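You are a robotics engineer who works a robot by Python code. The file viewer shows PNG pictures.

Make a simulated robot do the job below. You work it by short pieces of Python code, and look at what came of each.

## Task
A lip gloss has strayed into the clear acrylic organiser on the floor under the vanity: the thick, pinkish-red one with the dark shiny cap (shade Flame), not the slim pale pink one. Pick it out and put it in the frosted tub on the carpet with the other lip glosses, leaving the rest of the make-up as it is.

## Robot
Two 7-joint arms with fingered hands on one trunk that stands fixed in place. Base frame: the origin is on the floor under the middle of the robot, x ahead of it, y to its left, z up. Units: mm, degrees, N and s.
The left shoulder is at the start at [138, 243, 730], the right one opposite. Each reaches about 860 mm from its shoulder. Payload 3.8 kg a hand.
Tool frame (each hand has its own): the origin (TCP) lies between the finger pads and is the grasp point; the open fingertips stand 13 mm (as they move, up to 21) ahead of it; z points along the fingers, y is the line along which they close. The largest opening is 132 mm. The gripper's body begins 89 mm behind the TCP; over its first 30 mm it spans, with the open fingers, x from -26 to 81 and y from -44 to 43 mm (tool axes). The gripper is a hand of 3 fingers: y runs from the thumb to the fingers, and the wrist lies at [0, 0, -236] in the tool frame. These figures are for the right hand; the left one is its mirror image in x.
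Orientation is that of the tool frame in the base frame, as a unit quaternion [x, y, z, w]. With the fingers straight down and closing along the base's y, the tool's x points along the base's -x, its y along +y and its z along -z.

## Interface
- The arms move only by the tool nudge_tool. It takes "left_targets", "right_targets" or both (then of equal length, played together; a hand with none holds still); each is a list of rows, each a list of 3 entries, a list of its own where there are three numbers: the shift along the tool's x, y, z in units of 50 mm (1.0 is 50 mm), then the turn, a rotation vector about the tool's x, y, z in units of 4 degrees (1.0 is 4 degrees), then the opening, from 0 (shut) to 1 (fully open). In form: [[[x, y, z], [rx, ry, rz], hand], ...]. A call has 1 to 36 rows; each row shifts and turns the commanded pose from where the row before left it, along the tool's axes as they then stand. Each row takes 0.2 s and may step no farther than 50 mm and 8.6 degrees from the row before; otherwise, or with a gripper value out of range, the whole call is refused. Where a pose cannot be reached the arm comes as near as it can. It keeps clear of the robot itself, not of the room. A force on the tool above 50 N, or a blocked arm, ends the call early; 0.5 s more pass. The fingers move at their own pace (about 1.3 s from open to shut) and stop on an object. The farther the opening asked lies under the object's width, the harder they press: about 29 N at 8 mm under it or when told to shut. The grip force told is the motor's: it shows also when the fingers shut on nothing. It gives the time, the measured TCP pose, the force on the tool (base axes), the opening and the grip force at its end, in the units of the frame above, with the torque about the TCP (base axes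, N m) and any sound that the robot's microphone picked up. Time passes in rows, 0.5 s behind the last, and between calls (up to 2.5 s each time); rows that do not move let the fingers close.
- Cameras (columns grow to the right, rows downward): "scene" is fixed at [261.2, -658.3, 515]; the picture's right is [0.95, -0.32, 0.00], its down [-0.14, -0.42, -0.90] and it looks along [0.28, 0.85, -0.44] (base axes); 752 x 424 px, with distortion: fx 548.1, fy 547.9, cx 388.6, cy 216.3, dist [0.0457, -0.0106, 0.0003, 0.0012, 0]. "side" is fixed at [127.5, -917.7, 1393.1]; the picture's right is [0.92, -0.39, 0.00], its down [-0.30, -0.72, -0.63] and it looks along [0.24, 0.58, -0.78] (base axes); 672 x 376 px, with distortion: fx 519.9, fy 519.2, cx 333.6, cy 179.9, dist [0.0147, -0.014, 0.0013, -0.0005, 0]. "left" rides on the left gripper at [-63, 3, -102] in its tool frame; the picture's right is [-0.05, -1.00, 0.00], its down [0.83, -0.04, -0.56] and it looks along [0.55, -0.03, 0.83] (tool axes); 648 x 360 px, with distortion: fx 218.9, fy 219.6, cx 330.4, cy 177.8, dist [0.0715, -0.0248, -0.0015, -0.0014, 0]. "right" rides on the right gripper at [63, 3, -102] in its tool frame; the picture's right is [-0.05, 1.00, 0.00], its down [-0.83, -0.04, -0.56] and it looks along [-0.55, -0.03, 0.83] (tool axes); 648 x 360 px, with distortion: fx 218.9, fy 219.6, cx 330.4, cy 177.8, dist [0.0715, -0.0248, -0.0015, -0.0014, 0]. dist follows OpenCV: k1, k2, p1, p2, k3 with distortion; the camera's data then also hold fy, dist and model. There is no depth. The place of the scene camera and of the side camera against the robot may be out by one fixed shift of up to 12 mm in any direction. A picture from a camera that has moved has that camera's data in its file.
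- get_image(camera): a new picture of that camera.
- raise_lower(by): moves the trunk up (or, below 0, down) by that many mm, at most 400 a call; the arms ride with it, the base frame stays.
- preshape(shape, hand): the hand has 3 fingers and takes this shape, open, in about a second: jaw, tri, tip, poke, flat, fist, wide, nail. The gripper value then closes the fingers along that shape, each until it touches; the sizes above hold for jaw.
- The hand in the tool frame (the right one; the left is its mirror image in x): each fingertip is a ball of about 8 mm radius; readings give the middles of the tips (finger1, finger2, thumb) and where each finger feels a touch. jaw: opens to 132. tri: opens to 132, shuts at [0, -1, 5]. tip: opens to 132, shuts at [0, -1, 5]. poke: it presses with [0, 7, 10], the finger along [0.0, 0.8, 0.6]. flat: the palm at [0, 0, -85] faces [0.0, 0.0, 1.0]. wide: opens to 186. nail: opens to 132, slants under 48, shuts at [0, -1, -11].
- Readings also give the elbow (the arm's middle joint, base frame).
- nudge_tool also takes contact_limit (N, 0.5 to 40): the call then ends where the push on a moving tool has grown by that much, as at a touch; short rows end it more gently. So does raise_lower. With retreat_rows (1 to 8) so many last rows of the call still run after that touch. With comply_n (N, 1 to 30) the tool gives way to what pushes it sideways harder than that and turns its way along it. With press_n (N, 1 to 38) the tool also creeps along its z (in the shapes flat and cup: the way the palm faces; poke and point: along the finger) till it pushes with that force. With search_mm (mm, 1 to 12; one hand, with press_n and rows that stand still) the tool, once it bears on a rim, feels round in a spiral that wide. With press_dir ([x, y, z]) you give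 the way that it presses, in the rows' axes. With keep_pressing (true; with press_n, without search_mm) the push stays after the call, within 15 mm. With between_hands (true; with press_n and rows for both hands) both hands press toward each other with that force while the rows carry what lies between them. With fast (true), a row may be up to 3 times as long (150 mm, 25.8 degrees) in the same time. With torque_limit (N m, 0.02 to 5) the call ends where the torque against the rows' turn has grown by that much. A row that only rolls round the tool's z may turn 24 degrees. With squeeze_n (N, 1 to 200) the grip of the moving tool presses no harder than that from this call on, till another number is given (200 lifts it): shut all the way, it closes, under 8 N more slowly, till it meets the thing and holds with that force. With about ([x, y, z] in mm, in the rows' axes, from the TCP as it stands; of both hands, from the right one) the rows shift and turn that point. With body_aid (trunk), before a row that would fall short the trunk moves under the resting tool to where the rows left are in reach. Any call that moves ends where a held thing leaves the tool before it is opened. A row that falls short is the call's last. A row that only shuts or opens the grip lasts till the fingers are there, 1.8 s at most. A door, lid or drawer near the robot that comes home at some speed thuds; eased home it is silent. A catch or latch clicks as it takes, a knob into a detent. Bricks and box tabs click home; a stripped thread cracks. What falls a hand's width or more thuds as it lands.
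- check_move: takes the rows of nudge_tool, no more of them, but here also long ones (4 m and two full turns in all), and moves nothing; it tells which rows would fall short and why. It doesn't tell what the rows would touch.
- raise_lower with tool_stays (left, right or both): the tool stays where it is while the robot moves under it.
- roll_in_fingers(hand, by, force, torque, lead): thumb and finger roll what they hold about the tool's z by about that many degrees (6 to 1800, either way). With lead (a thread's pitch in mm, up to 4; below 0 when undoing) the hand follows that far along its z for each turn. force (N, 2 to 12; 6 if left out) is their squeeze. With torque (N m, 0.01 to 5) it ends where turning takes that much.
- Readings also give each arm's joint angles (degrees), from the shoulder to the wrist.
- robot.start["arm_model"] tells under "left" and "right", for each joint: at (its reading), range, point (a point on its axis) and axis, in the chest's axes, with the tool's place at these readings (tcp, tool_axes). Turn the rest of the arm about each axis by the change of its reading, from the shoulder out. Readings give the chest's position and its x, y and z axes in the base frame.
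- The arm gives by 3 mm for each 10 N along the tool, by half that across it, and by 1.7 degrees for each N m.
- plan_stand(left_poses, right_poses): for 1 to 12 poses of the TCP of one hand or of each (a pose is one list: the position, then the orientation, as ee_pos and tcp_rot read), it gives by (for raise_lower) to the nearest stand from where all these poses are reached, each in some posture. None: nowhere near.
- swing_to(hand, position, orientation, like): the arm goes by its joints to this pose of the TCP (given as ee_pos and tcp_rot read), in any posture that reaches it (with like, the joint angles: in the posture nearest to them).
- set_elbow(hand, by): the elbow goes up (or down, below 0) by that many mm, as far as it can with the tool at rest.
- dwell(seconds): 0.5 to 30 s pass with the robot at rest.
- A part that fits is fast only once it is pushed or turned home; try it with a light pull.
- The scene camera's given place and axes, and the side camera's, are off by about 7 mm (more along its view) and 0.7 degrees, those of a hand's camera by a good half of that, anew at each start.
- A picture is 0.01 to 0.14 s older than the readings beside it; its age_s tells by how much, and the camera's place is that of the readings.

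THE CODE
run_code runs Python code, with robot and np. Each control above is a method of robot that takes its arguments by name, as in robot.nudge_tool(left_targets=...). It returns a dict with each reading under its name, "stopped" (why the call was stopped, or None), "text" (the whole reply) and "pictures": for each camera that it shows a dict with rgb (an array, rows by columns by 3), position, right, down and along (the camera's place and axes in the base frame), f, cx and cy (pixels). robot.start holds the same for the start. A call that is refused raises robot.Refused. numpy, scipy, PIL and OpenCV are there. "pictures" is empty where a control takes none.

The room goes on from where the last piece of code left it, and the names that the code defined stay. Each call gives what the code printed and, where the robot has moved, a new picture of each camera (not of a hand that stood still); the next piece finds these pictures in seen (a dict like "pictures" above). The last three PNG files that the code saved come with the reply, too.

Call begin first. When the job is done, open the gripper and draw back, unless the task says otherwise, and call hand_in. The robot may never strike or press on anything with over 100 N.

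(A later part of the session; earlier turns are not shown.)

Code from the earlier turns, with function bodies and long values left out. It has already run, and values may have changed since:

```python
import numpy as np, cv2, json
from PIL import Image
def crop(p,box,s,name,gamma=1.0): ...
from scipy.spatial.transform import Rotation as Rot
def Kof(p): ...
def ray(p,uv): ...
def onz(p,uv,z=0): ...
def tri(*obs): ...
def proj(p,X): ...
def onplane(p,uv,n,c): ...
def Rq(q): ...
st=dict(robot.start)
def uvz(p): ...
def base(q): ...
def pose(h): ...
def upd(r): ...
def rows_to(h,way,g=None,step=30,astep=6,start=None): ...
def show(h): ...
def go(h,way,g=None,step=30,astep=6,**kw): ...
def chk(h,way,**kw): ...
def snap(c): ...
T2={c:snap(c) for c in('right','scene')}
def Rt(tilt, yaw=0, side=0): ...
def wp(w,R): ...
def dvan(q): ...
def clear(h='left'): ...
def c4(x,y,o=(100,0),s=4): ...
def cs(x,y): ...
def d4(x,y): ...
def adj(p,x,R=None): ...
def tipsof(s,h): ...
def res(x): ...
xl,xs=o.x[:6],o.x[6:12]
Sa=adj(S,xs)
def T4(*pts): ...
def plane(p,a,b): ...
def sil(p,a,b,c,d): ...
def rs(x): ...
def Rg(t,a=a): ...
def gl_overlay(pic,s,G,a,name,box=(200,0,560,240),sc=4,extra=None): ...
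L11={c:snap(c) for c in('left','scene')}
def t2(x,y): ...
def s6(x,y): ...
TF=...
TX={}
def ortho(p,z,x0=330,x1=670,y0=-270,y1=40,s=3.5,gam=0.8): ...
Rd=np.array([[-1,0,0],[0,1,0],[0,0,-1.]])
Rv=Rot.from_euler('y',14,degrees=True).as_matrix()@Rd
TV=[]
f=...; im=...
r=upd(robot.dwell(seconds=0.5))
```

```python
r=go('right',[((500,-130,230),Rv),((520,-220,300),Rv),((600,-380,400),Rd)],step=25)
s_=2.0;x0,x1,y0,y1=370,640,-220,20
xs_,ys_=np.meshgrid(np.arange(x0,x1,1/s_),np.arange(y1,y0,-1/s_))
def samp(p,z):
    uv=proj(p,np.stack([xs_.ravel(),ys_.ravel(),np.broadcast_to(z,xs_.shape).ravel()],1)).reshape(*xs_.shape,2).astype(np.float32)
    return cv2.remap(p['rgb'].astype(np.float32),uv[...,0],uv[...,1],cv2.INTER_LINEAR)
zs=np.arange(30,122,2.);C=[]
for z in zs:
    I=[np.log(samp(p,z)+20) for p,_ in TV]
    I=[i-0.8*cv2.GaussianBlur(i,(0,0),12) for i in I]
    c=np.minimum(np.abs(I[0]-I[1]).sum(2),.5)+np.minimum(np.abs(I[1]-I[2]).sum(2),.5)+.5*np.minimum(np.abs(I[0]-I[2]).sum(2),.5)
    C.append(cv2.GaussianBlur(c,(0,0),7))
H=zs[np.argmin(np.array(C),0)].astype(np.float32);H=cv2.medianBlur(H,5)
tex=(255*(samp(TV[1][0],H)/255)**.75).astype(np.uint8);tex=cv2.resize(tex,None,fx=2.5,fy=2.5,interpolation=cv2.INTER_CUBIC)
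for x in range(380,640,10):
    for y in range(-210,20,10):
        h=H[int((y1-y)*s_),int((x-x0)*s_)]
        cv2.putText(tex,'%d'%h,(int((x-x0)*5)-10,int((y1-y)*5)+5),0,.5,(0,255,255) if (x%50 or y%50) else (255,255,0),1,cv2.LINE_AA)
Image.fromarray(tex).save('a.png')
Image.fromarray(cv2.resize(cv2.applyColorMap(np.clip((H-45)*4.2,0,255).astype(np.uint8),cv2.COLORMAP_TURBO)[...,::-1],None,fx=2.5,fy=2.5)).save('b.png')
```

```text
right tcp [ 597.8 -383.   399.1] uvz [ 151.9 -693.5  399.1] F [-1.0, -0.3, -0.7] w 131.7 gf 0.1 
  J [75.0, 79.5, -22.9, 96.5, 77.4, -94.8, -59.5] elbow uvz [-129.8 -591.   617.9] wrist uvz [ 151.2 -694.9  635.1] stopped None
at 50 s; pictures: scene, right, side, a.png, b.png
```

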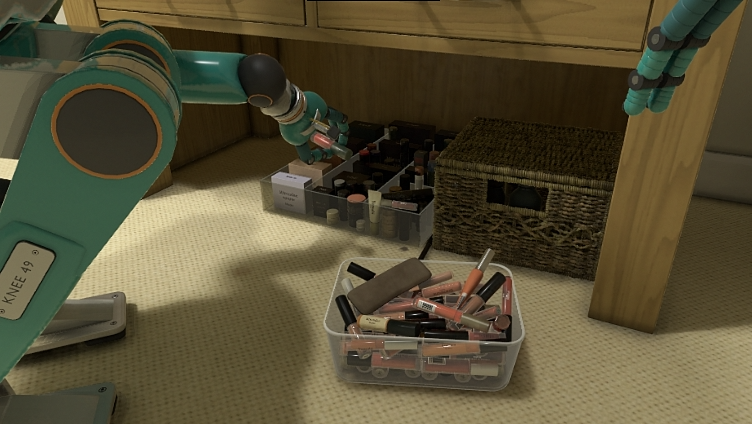

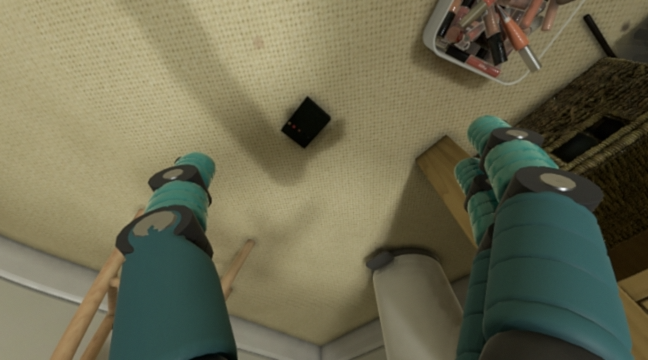

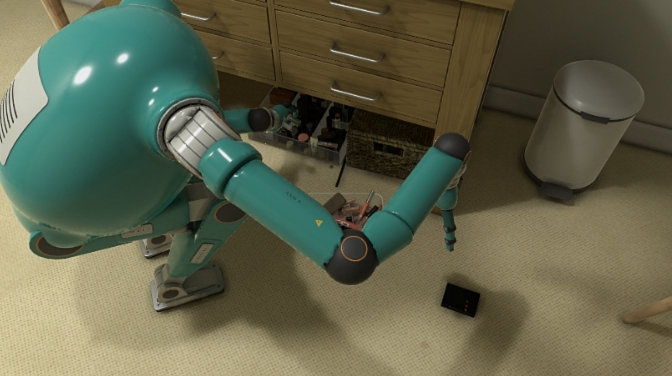

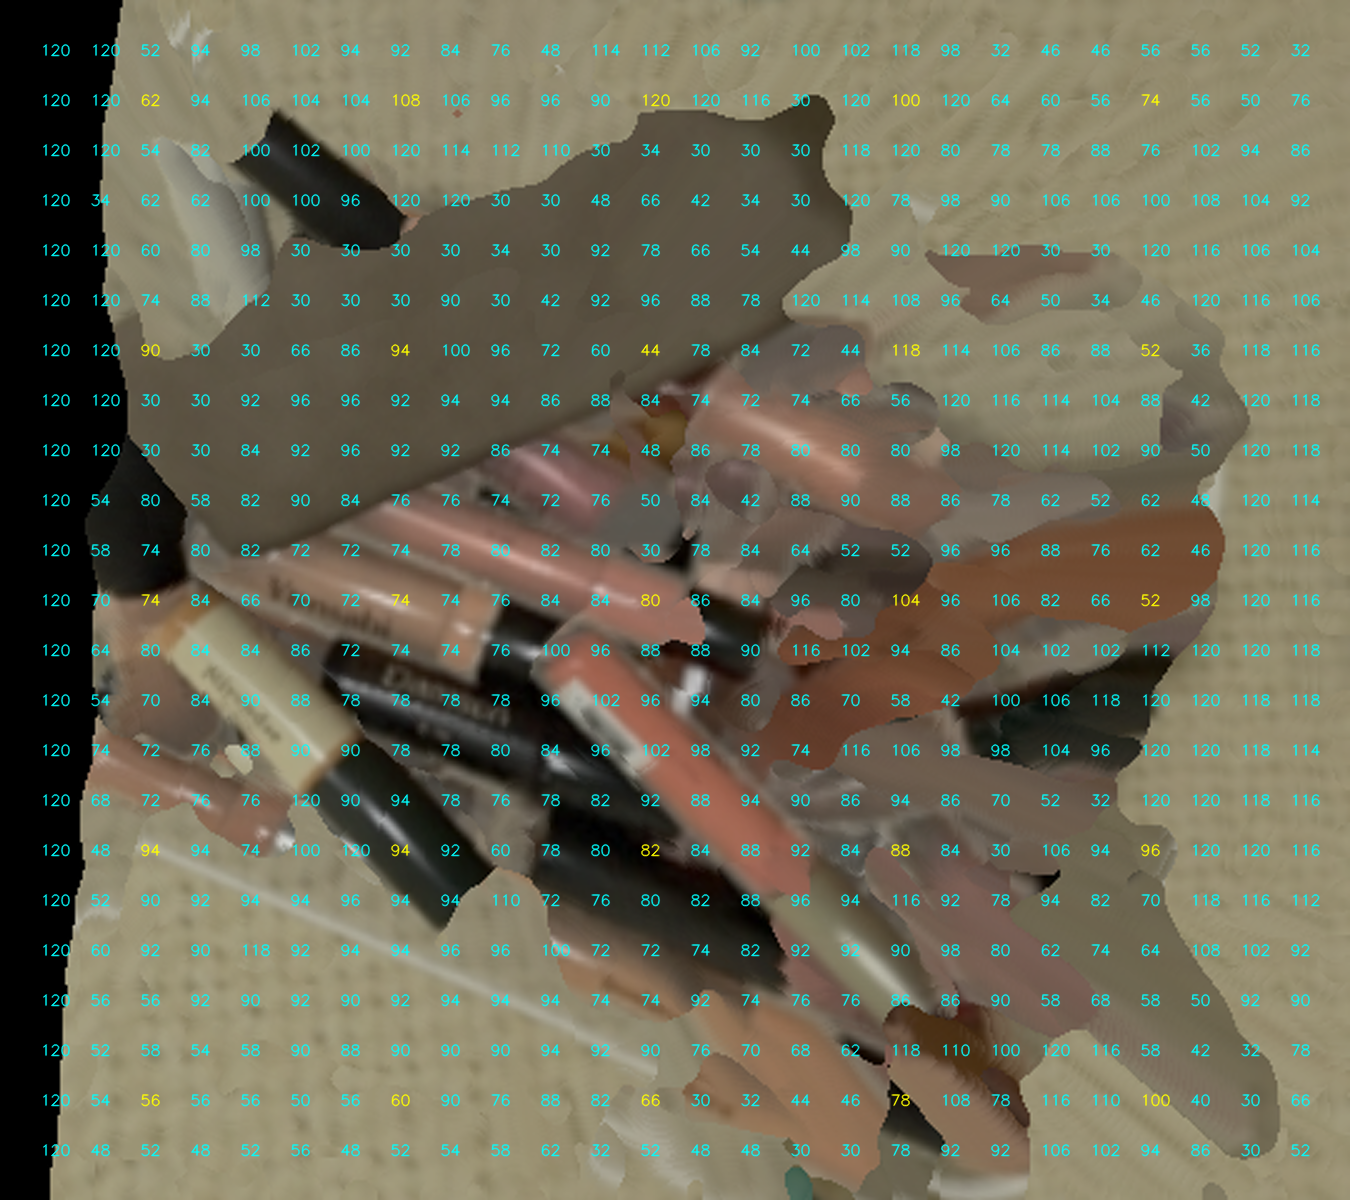

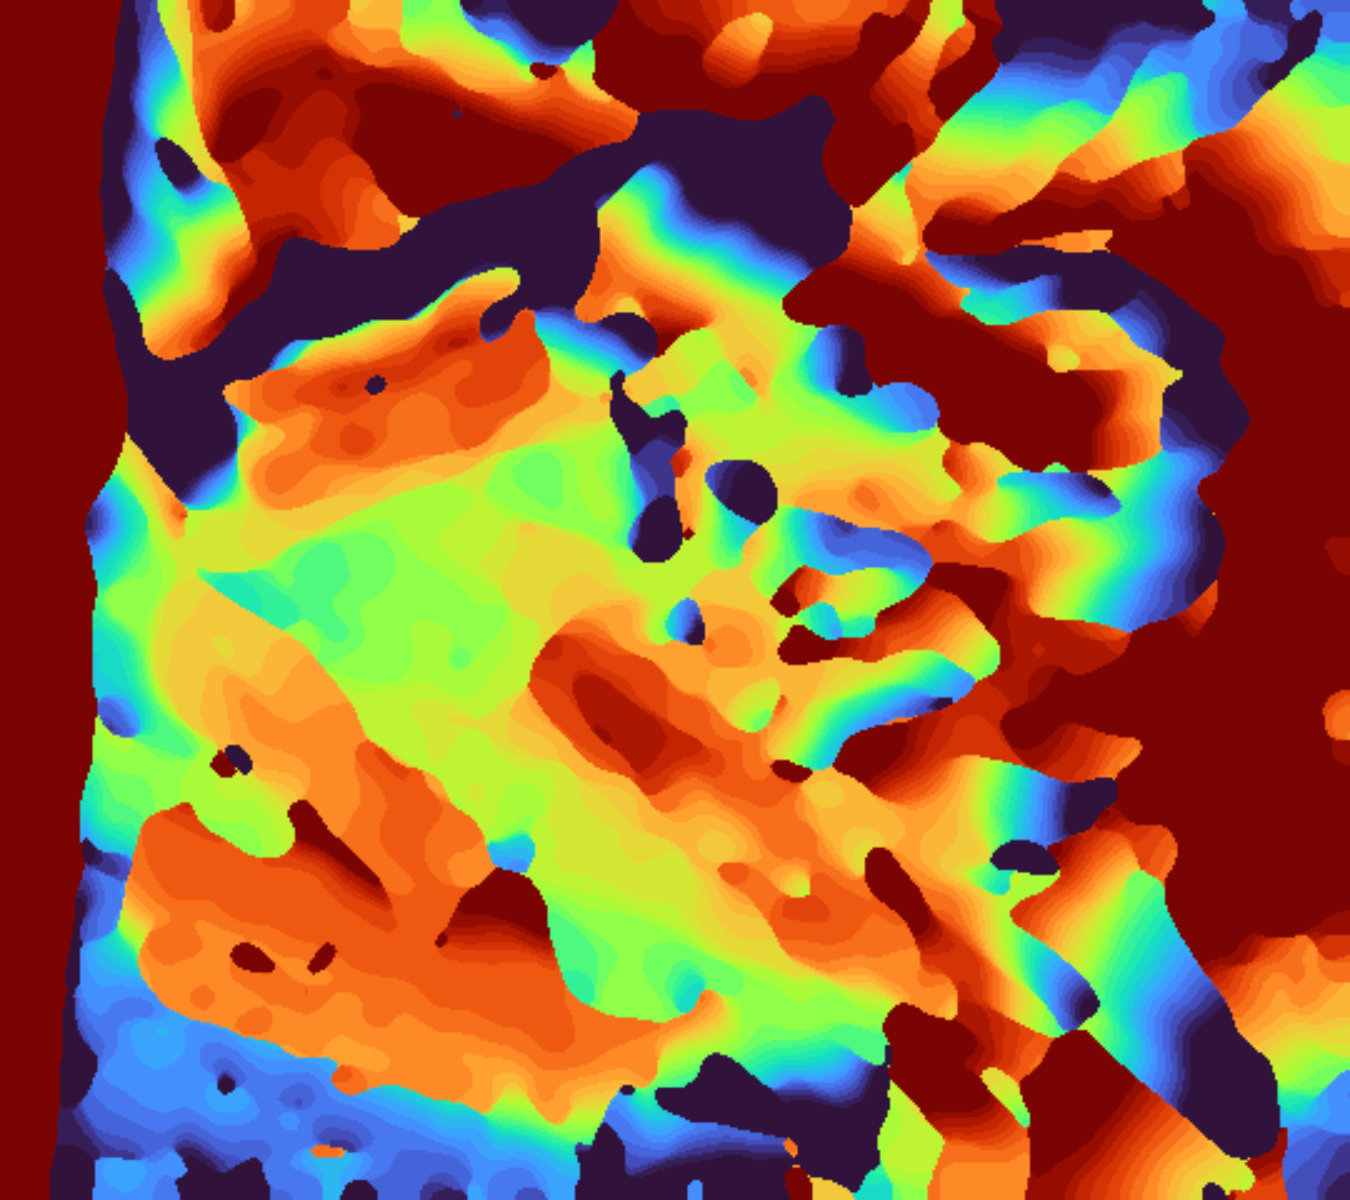

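```python
def TO(*pts):
    ob=[]
    for (p,_),q in zip(TV,pts):
        if q: ob.append((p,proj(p,[330+q[0]/3.5,40-q[1]/3.5,72])[0]))
    return tri(*ob)[0]
PT={'cream0':((262,497),(257,505),(258,517)),'cream1':((368,607),(365,620),(368,637)),'cream2':((473,712),(471,727),(473,745)),
'bar0':((545,512),(540,522),(537,535)),'bar1':((720,692),(722,708),(728,730)),
'dam0':((370,538),(366,537),(368,543)),'dam1':((522,612),(520,612),(522,620)),
'peach1':((485,517),(485,513),(482,518)),'pink1':((622,503),(620,503),(622,513)),
'blk0':((520,665),(520,668),(520,673)),'blk1':((703,745),(700,745),(700,752)),
'palA':((305,455),(305,457),(305,465)),'palB':((238,320),(233,340),(236,362)),'palC':((733,265),(731,265),(730,275)),'palD':((668,122),(690,135),(685,157)),
'fr0':((490,712),None,(497,712)),'rim':((860,936),(850,946),None)}
Q={n:TO(*v) for n,v in PT.items()}
for n in Q: print(n,Q[n],uvz(Q[n]))
def ext(a,b,l): return a+(b-a)/np.linalg.norm(b-a)*l
caps=[(ext(Q['cream0'],Q['cream2'],4),ext(Q['cream2'],Q['cream0'],4),9),(ext(Q['bar0'],Q['bar1'],4),ext(Q['bar0'],Q['bar1'],105),8.5),
(Q['dam0'],ext(Q['dam0'],Q['dam1'],80),8),(np.array([410,-90,63.]),np.array([497,-121,70.]),8),(np.array([440,-80,67.]),np.array([525,-111,78.]),8),(Q['blk0'],Q['blk1'],8),(np.array([470,-163,65.]),np.array([560,-205,66.]),8)]
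def dseg(P,a,b):
    t=np.clip((P-a)@(b-a)/((b-a)@(b-a)),0,1);return np.linalg.norm(P-a-t[:,None]*(b-a),axis=1)
for k in np.linspace(0.05,.95,6): caps.append((Q['palA']*(1-k)+Q['palB']*k,Q['palC']*(1-k)+Q['palD']*k,4))
def dmin(P,r): return np.min([dseg(P,a_,b_)-r-rr for a_,b_,rr in caps],0)
gl=np.array([[x,0,7.5] for x in np.linspace(-31,47,14)])
tp=np.array([[-12,16.5,5],[12,16.5,5],[-12,20,5],[12,20,5],[0,-17,5],[0,-21,5],[0,-21,7],[-12,38,-12],[12,38,-12],[0,-32,-17]]);tr=np.array([8,8,8,8,8,8,8,11,11,11.])
def Rp(az,tilt,pitch):
    return Rot.from_euler('z',az-135,degrees=True).as_matrix()@Rg(tilt,base((0,np.cos(np.radians(pitch)),np.sin(np.radians(pitch)))))
out=[];zz=np.arange(125,75,-1.)
for az in list(range(120,161,8))+list(range(180,216,8))+list(range(-60,-19,8)):
  for tilt in(-20,-10,0,10,20):
    R=Rp(az,tilt,0);g_=gl@R.T;t_=tp@R.T
    for x in range(440,492,4):
      for y in range(-150,-78,4):
        c=np.stack([np.full(len(zz),x),np.full(len(zz),y),zz],1)
        dg=dmin((c[:,None]+g_).reshape(-1,3),10.5).reshape(len(zz),-1).min(1)
        dt=dmin((c[:,None]+t_).reshape(-1,3),np.tile(tr,len(zz))).reshape(len(zz),-1).min(1)
        zg=zz[np.argmax(dg<0)];zt=zz[np.argmax(dt<1)] if (dt<1).any() else 75
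        out.append((max(zg,zt)+g_[:,2].mean(),zg+g_[:,2].mean(),az,tilt,x,y))
out=np.array(out);out=out[np.argsort(out[:,0])];print(out[:25]);print(out[(out[:,2]>100)&(out[:,2]<170)][:20])
```

```text
cream0 [ 407.4 -103.8   86.8] [ 214.7 -361.4   86.8]
cream1 [ 436.8 -133.    93.4] [ 214.8 -402.9   93.4]
cream2 [ 463.9 -159.9   95.3] [ 214.9 -441.1   95.3]
bar0 [ 482.2 -108.    89. ] [ 264.6 -417.4   89. ]
bar1 [ 527.1 -154.4   97.8] [ 263.5 -481.9   97.8]
dam0 [ 435.5 -113.7   75.8] [ 227.5 -388.3   75.8]
dam1 [ 478.3 -134.4   78. ] [ 243.2 -433.2   78. ]
peach1 [ 468.2 -107.4   72.8] [ 255.2 -407.    72.8]
pink1 [ 505.7 -104.2   79.5] [ 283.9 -431.3   79.5]
blk0 [ 477.9 -149.4   78.1] [ 232.3 -443.6   78.1]
blk1 [ 528.4 -171.5   77.5] [ 252.4 -494.9   77.5]
palA [418.4 -91.1  79.6] [ 231.4 -360.3   79.6]
palB [404.8 -61.8 100.9] [ 242.6 -329.9  100.9]
palC [536.1 -38.5  79.6] [ 351.8 -406.3   79.6]
palD [516.  -10.5  99. ] [ 357.4 -372.3   99. ]
fr0 [ 471.  -163.4   71.9] [ 217.5 -448.6   71.9]
rim [ 564.1 -218.9   90.8] [ 244.1 -553.6   90.8]
[[  92.5   90.5  212.     0.   488.   -82. ]
 [  93.6   89.6  212.    10.   488.   -82. ]
 [  95.6   94.6  212.   -10.   488.   -86. ]
 [  95.6   95.6  180.    10.   468.   -94. ]
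 [  96.    96.   -20.    20.   488.   -82. ]
 [  96.    96.   -52.    20.   460.  -106. ]
 [  96.5   96.5  180.     0.   468.   -90. ]
 [  96.6   89.6  204.   -10.   488.   -82. ]
 [  96.6   96.6  180.    10.   468.   -90. ]
 [  96.6   96.6  188.    10.   464.   -86. ]
 [  97.    97.   -52.    20.   456.  -106. ]
 [  97.    96.   -28.    20.   488.   -86. ]
 [  97.    89.   212.    20.   488.   -82. ]
 [  97.    97.   180.    20.   464.   -94. ]
 [  97.    97.   -20.    20.   484.   -82. ]
 [  97.    94.   -20.    20.   488.   -86. ]
 [  97.    97.   -44.    20.   452.  -106. ]
 [  97.    97.   -44.    20.   456.  -106. ]
 [  97.    95.   -20.    20.   484.   -86. ]
 [  97.    97.   188.    20.   460.   -86. ]
 [  97.    97.   188.    20.   464.   -86. ]
 [  97.5   97.5  180.     0.   468.   -94. ]
 [  97.5   97.5  180.     0.   456.   -90. ]
 [  97.5   97.5  180.     0.   460.   -90. ]
 [  97.5   89.5  204.     0.   488.   -82. ]]
[[  98.    98.   160.   -20.   488.   -90. ]
 [ 100.   100.   152.   -20.   452.  -110. ]
 [ 100.   100.   144.   -20.   444.  -110. ]
 [ 100.   100.   160.   -20.   484.   -90. ]
 [ 100.    99.   152.   -20.   448.  -106. ]
 [ 100.6  100.6  160.   -10.   484.   -90. ]
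 [ 100.6  100.6  152.   -10.   488.   -94. ]
 [ 100.6  100.6  160.   -10.   480.   -90. ]
 [ 101.   101.   152.   -20.   444.  -106. ]
 [ 101.   100.   152.   -20.   444.  -102. ]
 [ 101.   101.   144.   -20.   448.  -114. ]
 [ 101.   101.   144.   -20.   448.  -110. ]
 [ 101.   101.   152.   -20.   488.   -90. ]
 [ 101.   101.   160.   -20.   480.   -90. ]
 [ 101.   101.   144.   -20.   440.  -106. ]
 [ 101.   101.   160.   -20.   488.   -86. ]
 [ 101.   101.   160.   -20.   488.   -94. ]
 [ 101.   101.   160.   -20.   484.   -86. ]
 [ 101.5  101.5  160.     0.   480.   -94. ]
 [ 101.5  101.5  160.     0.   480.   -90. ]]
at 50 s; pictures: none, as the robot has not moved
```

```python
for n,v in {'sal0':((640,355),(640,352),(640,355)),'sal1':((828,425),(830,430),(830,440)),'mauve':((570,425),(570,420),(570,430)),'sq0':((668,395),(668,395),(668,397)),'sq1':((665,485),(662,485),(660,490)),'pinkend':((690,517),(688,527),(692,540))}.items():
    Q[n]=TO(*v);print(n,Q[n])
caps+= [(np.array([514,-61,70.]),np.array([562,-82,79.]),8.5),(np.array([465,-62,62.]),np.array([497,-83,66.]),8),(np.array([521,-70,66.]),np.array([519,-97,72.]),8)]
out=[];zz=np.arange(115,75,-1.)
for az in [16,22,28,34,196,202,208,214]:
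  for tilt in(-10,0,10):
   for pitch in (-6,0,6):
    R=Rp(az,tilt,pitch);g_=gl@R.T;t_=tp@R.T
    for x in range(462,506,4):
      for y in range(-98,-68,3):
        c=np.stack([np.full(len(zz),x),np.full(len(zz),y),zz],1)
        dg=dmin((c[:,None]+g_).reshape(-1,3),10.5).reshape(len(zz),-1).min(1)
        dt=dmin((c[:,None]+t_).reshape(-1,3),np.tile(tr,len(zz))).reshape(len(zz),-1).min(1)
        zg=zz[np.argmax(dg<0)];zt=zz[np.argmax(dt<1)] if (dt<1).any() else 75
        out.append((max(zg,zt)+g_[:,2].mean(),zg+g_[:,2].mean(),az,tilt,pitch,x,y))
out=np.array(out);out=out[np.argsort(out[:,0])];print(out[out[:,2]<100][:15]);print(out[out[:,2]>100][:15])
for az in(208,26):
    print(az)
    chk('left',[(base((430,-200,185)),Rp(135,25,0)),((490,0,185),Rp((135+az)/2,0,0)),((488,-82,175),Rp(az,0,0)),((488,-82,95),Rp(az,0,0))],step=50,astep=10)
```

```text
sal0 [512.9 -61.1  72. ]
sal1 [561.3 -83.7  83.2]
mauve [492.2 -81.6  75.9]
sq0 [520.4 -73.2  73.5]
sq1 [518.1 -98.9  75.9]
pinkend [ 521.7 -109.4   88.6]
[[ 91.6  89.6  34.  -10.    0.  502.  -74. ]
 [ 91.8  91.8  34.  -10.   -6.  498.  -77. ]
 [ 91.8  91.8  34.  -10.   -6.  502.  -77. ]
 [ 91.8  91.8  28.  -10.   -6.  502.  -74. ]
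 [ 92.5  91.5  28.    0.    0.  502.  -80. ]
 [ 92.6  89.6  34.  -10.    0.  502.  -77. ]
 [ 92.6  89.6  28.  -10.    0.  502.  -74. ]
 [ 92.6  91.6  34.  -10.    0.  498.  -74. ]
 [ 92.7  92.7  28.    0.   -6.  502.  -77. ]
 [ 92.7  92.7  34.    0.   -6.  502.  -77. ]
 [ 92.8  90.8  28.  -10.   -6.  502.  -71. ]
 [ 92.8  91.8  28.  -10.   -6.  498.  -74. ]
 [ 92.8  92.8  28.  -10.   -6.  502.  -77. ]
 [ 92.8  91.8  22.  -10.   -6.  502.  -71. ]
 [ 92.8  92.8  22.  -10.   -6.  502.  -74. ]]
[[ 89.6  89.6 214.   10.    0.  502.  -77. ]
 [ 89.6  89.6 208.   10.    0.  502.  -74. ]
 [ 90.5  90.5 208.    0.    0.  498.  -80. ]
 [ 90.6  89.6 214.   10.    0.  498.  -77. ]
 [ 90.6  90.6 202.   10.    0.  502.  -74. ]
 [ 90.6  89.6 208.   10.    0.  498.  -74. ]
 [ 90.6  89.6 202.   10.    0.  498.  -74. ]
 [ 90.6  89.6 214.   10.    0.  502.  -74. ]
 [ 90.7  90.7 202.    0.   -6.  494.  -83. ]
 [ 90.7  90.7 208.    0.   -6.  494.  -83. ]
 [ 90.7  90.7 208.    0.   -6.  494.  -80. ]
 [ 90.8  90.8 208.   10.   -6.  494.  -74. ]
 [ 90.8  90.8 208.   10.   -6.  494.  -77. ]
 [ 90.8  90.8 202.   10.   -6.  498.  -74. ]
 [ 90.8  90.8 214.   10.   -6.  494.  -74. ]]
208
every row is in reach
left fingertips at the last pose, as now bent (base frame): [[493.0, -62.0, 91.0], [472.0, -75.0, 91.0], [498.0, -97.0, 92.0]]
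26
every row is in reach
left fingertips at the last pose, as now bent (base frame): [[486.0, -102.0, 91.0], [507.0, -91.0, 91.0], [482.0, -67.0, 92.0]]
at 50 s; pictures: scene, side
```

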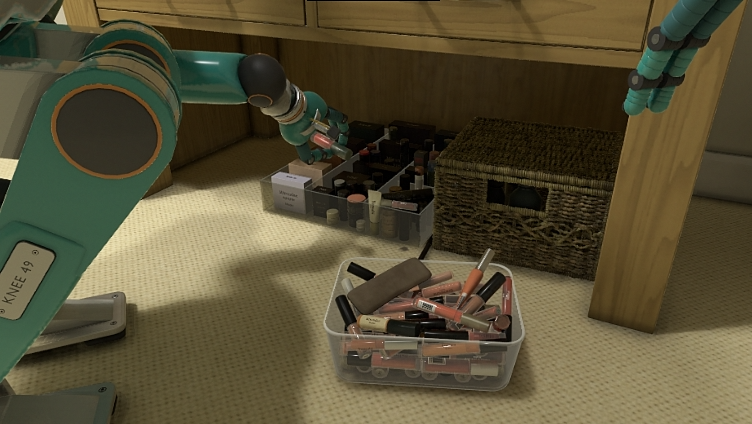

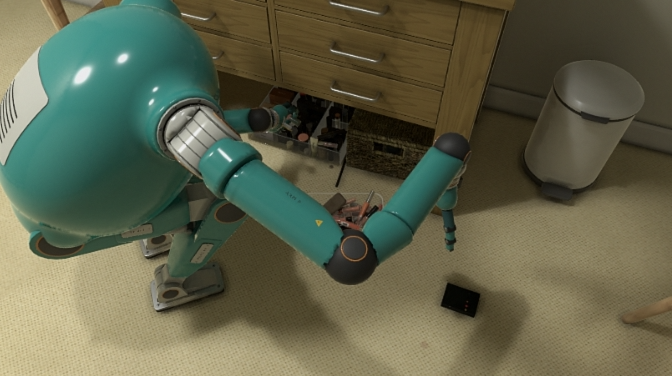

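```python
r=go('left',[wp((340,-195,375),Rp(135,25,4))],step=15,astep=4);clear();print(r.get('left_touch'))
r=go('left',[wp((320,-270,400),Rp(160,8,0))],step=15,astep=4);clear();print(r.get('left_touch'))
```

```text
left tcp [438.6 182.6 161.9] uvz [ 439.3 -181.   161.9] F [-1.2, -0.1, -0.4] w 16.8 gf 7.2 
  J [36.1, 4.0, -16.6, 108.6, -29.7, -91.6, 68.2] elbow uvz [246.4  88.6 368.4] wrist uvz [ 339.8 -195.8  375.4] stopped None
  axis dist to vanity: forearm 115 hand 102 cam 131
[[-11.9, 10.6, 6.3], [11.0, 8.7, 6.7], [-0.2, -9.7, 5.1]]
left tcp [428.5  67.6 165.3] uvz [ 350.8 -255.2  165.3] F [0.8, 0.0, 0.1] w 16.8 gf 7.1 
  J [48.7, 3.8, -24.0, 101.6, -9.6, -104.5, 104.6] elbow uvz [281.1  25.3 366.2] wrist uvz [ 321.8 -270.4  399. ] stopped None
  axis dist to vanity: forearm 133 hand 129 cam 136
[[-12.3, 10.9, 6.9], [11.2, 8.7, 7.3], [0.4, -10.5, 4.5]]
at 54 s; pictures: scene, left, side
```

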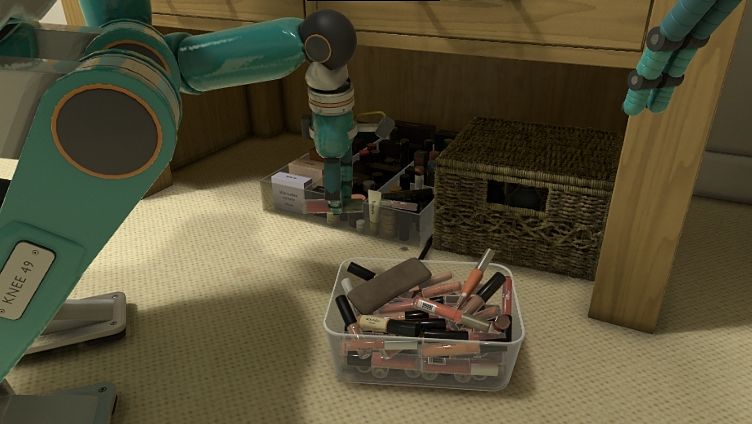

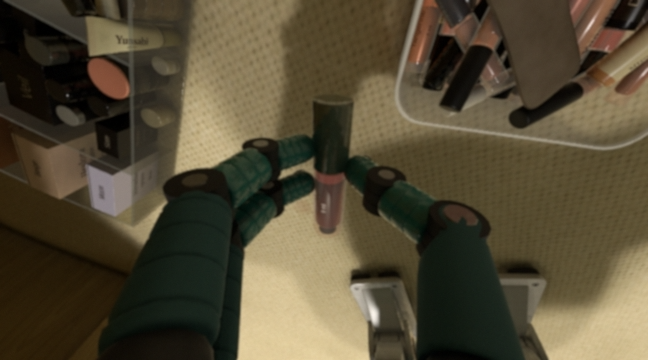

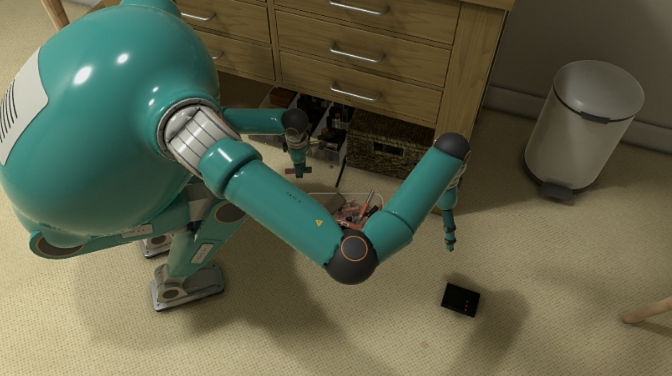

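```python
r=go('left',[((465,-10,165),Rp(185,3,0))],step=15,astep=4);clear();print(r.get('left_touch'))
Rpl=Rp(205,2,0)
r=go('left',[((492,-80,145),Rpl)],step=12,astep=4);clear();print(r.get('left_touch'))
L12={c:snap(c) for c in('left','scene')};sL12=dict(st)
crop(L12['left'],(180,0,500,260),4,'a.png',0.7)
crop(L12['scene'],(310,190,540,400),5,'c.png',0.8)
```

```text
left tcp [465.3 -12.1 166.3] uvz [ 320.5 -337.6  166.3] F [-0.1, 0.6, -0.1] w 16.7 gf 7.8 
  J [60.8, -1.0, -24.6, 86.3, -3.1, -101.6, 135.0] elbow uvz [287.2 -48.9 380.1] wrist uvz [ 311.9 -347.   402. ] stopped None
  axis dist to vanity: forearm 143 hand 142 cam 134
[[-12.3, 8.9, 7.7], [10.6, 8.8, 7.8], [0.0, -10.3, 5.1]]
left tcp [491.1 -78.7 145.8] uvz [ 291.6 -402.9  145.8] F [1.2, 0.3, -0.1] w 16.7 gf 6.7 
  J [71.3, -7.8, -22.7, 65.0, -3.3, -91.6, 158.3] elbow uvz [ 278.5 -114.6  409.3] wrist uvz [ 288.  -409.5  381.7] stopped None
  axis dist to vanity: forearm 167 hand 167 cam 161
[[-12.1, 9.9, 7.3], [10.7, 9.1, 6.8], [-0.5, -9.7, 5.2]]
at 58 s; pictures: scene, left, side, a.png, c.png
```

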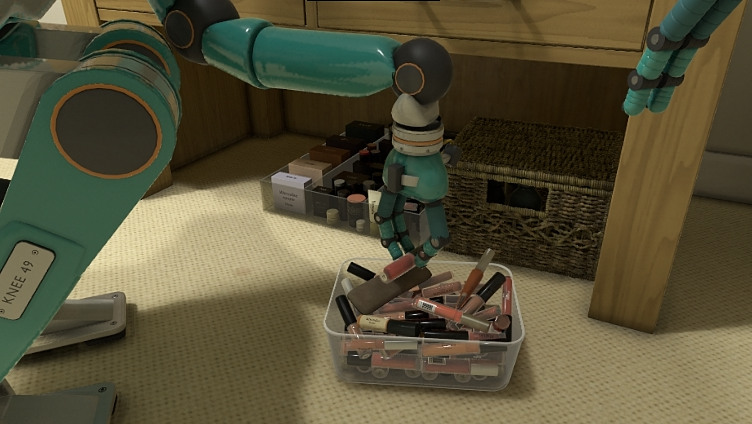

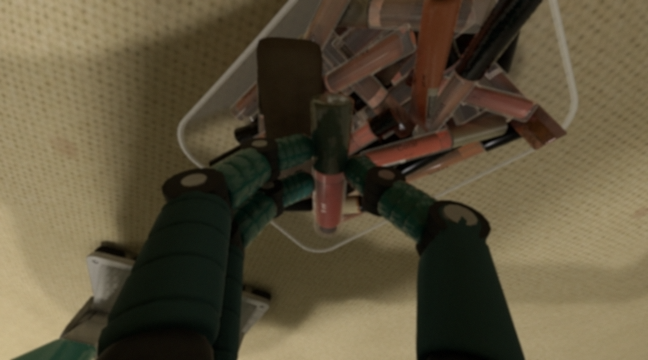

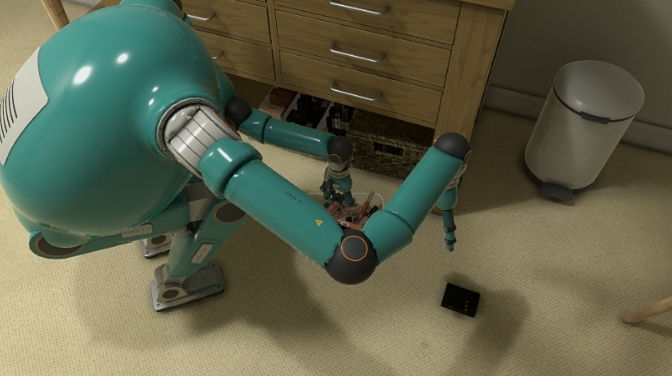

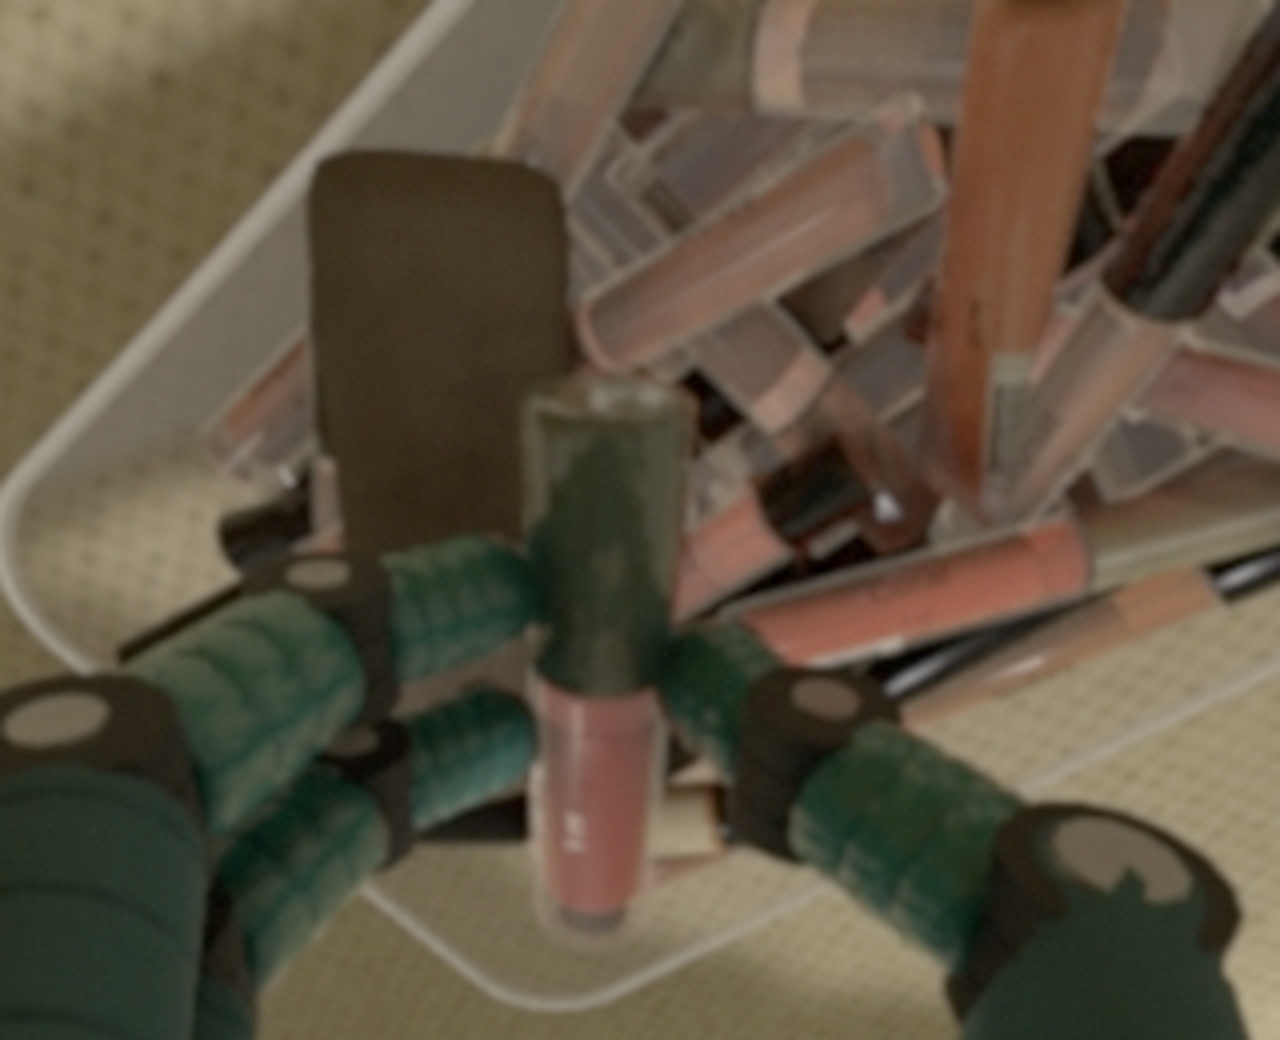

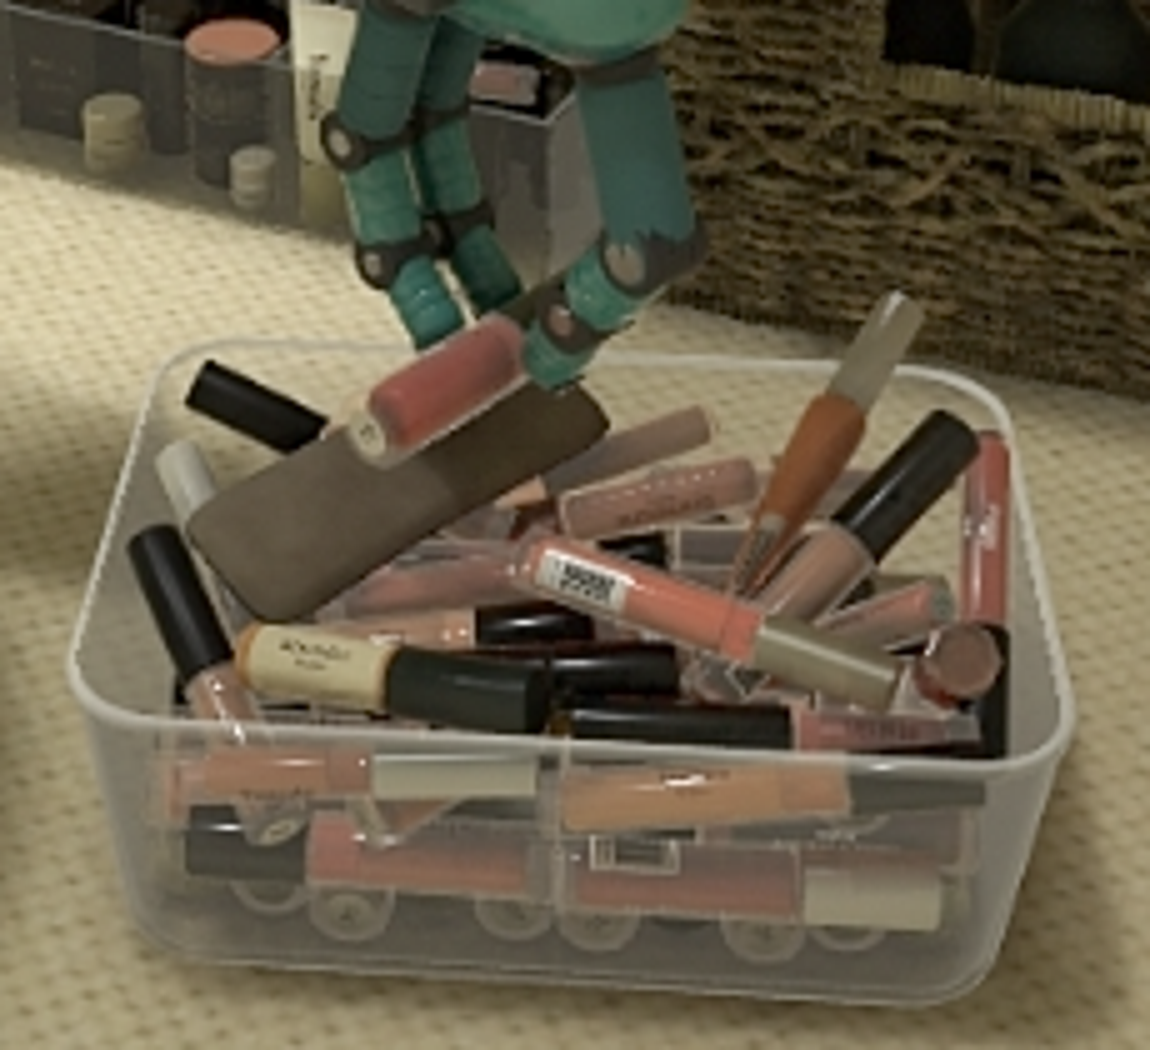

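```python
r=go('left',[((493,-80,113),Rpl)],step=5,astep=2);clear();print(r.get('left_touch'))
def ov(name):
    pic=snap('left');q=adj(pic,xl,Rq(st['left_tcp_rot']));box=(180,0,500,260);sc=4
    im=(255*(pic['rgb']/255.)**.7).astype(np.uint8)[box[1]:box[3],box[0]:box[2]]
    im=cv2.resize(im,None,fx=sc,fy=sc,interpolation=cv2.INTER_CUBIC)
    for n,x in Q.items():
        u=((proj(q,x)[0]-box[:2]+.5)*sc-.5).astype(int);u=tuple(map(int,u));cv2.circle(im,u,4,(0,255,0),-1);cv2.putText(im,n,u,0,.5,(0,255,255),1)
    Image.fromarray(im).save(name);return pic
L13=ov('a.png');sL13=dict(st)
crop(snap('scene'),(330,230,500,350),7,'c.png',0.8)
```

```text
left tcp [492.8 -81.1 113.1] uvz [ 291.1 -405.8  113.1] F [0.0, -0.4, 0.0] w 16.7 gf 6.8 
  J [73.4, -8.4, -21.5, 55.5, -3.1, -84.6, 158.3] elbow uvz [ 282.4 -122.9  419.6] wrist uvz [ 288.5 -414.2  348.9] stopped None
  axis dist to vanity: forearm 168 hand 168 cam 187
[[-12.2, 10.0, 6.8], [9.9, 9.4, 6.9], [0.4, -9.9, 4.8]]
at 59 s; pictures: scene, left, side, a.png, c.png
```

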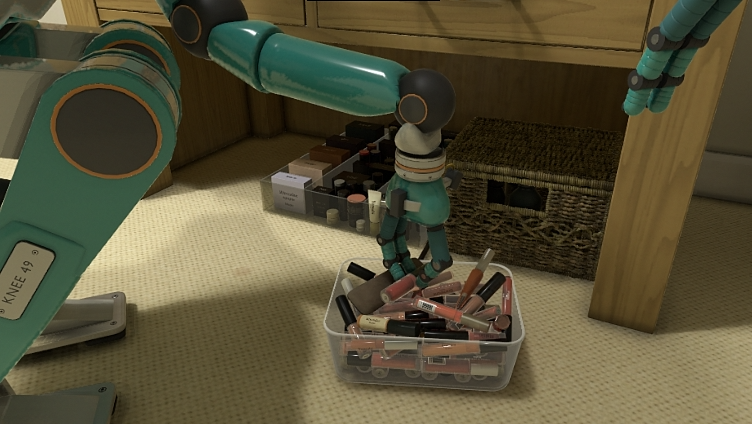

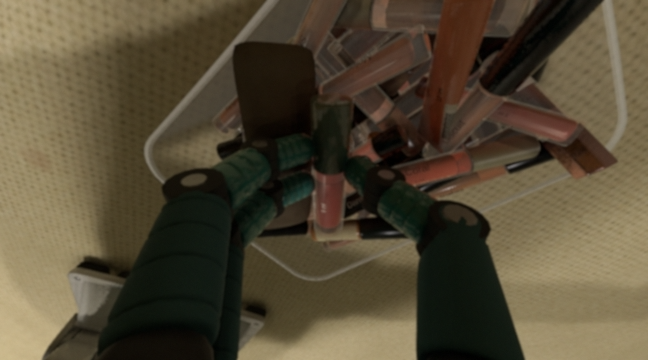

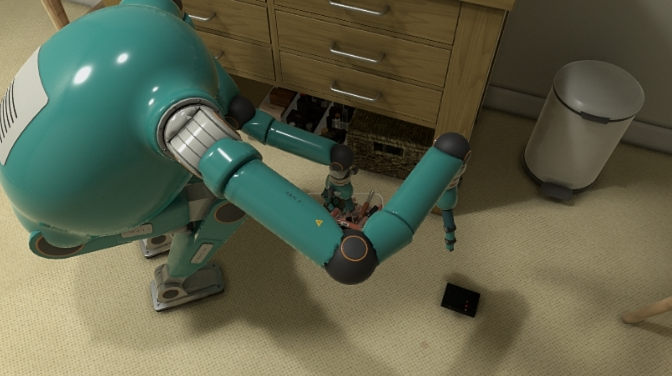

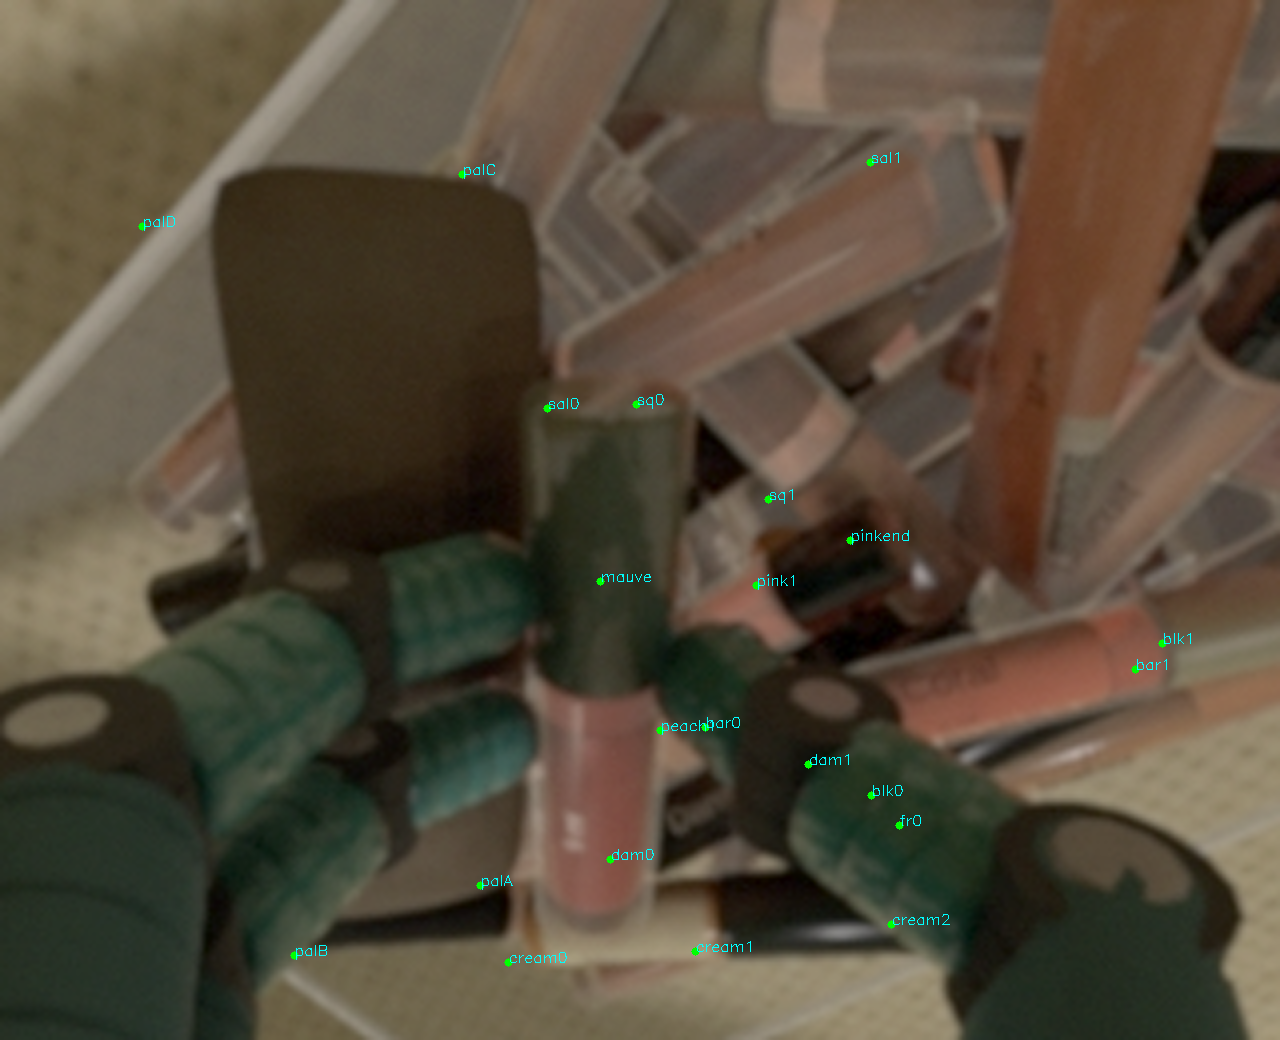

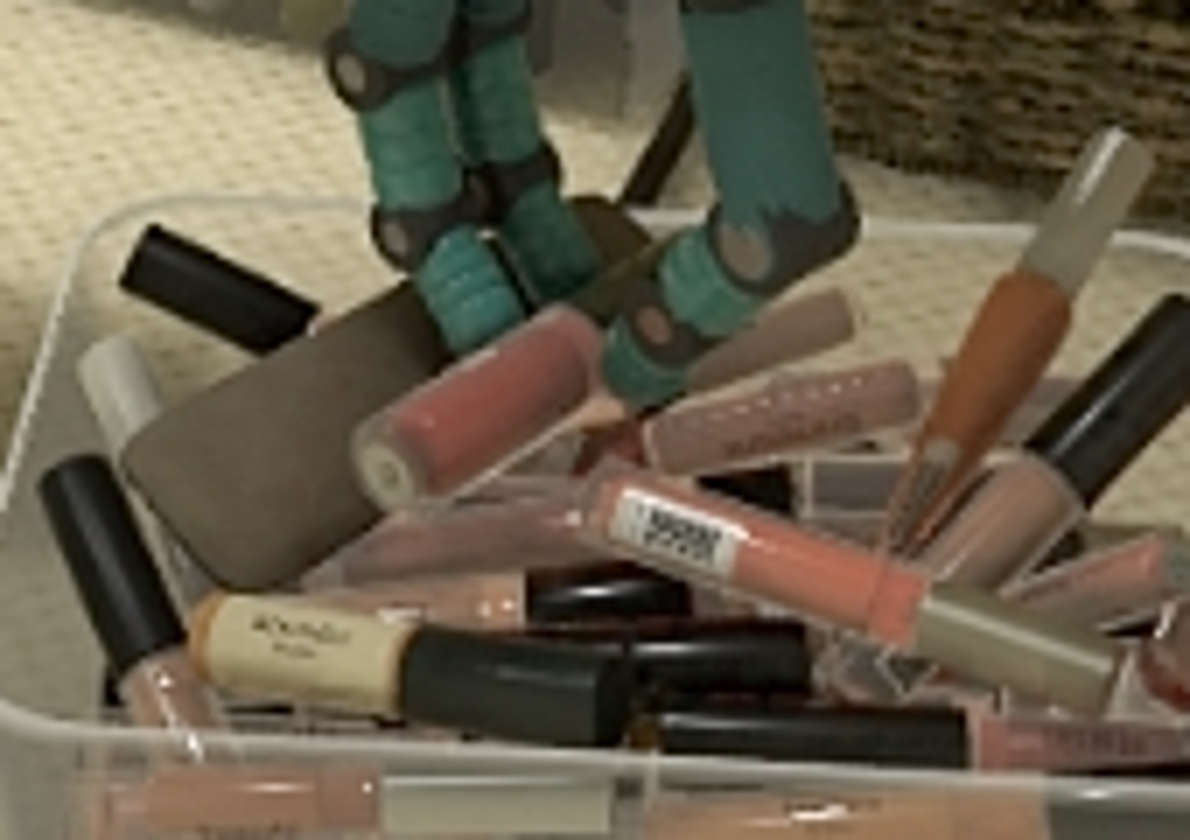

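```python
r=go('left',[((494,-83,108),Rpl)],step=2.5,astep=2)
r=go('left',[((494,-83,97),Rpl)],step=1,astep=2,contact_limit=2);print(r.get('left_touch'))
r=upd(robot.dwell(seconds=0.8));show('left');print(r.get('left_touch'))
L14=ov('a.png');sL14=dict(st)
crop(snap('scene'),(330,230,500,350),7,'c.png',0.8)
```

```text
left tcp [495.3 -81.5 107.5] uvz [ 292.6 -407.9  107.5] F [-0.2, -0.2, -0.9] w 16.7 gf 7.1 
  J [74.3, -8.6, -21.2, 53.1, -3.0, -83.0, 158.5] elbow uvz [ 284.2 -127.3  418.6] wrist uvz [ 290.4 -416.5  343.3] stopped None
left tcp [493.1 -83.6  98.7] uvz [ 289.6 -407.8   98.7] F [0.5, -0.7, -0.4] w 17.1 gf 6.6 
  J [74.9, -9.1, -21.0, 50.3, -3.2, -80.9, 158.7] elbow uvz [ 282.2 -129.5  422.8] wrist uvz [ 287.  -416.2  334.5] stopped stopped in row 11 (left hand): the force on the tool changed by as much as was asked; the commanded pose now lies on the row's line, as far along as the tool got
[[-11.8, 10.3, 6.2], [11.5, 9.3, 7.0], [0.4, -9.8, 4.4]]
left tcp [493.2 -83.5  98.6] uvz [ 289.7 -407.8   98.6] F [-0.4, 0.0, 0.0] w 17.1 gf 7.0 
  J [74.9, -9.1, -21.0, 50.3, -3.2, -80.9, 158.8] elbow uvz [ 279.8 -131.6  421.4] wrist uvz [ 287.1 -416.2  334.4] stopped None
[[-12.3, 10.2, 6.5], [10.3, 9.2, 6.6], [0.2, -9.8, 5.6]]
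at 64 s; pictures: scene, left, side, a.png, c.png
```

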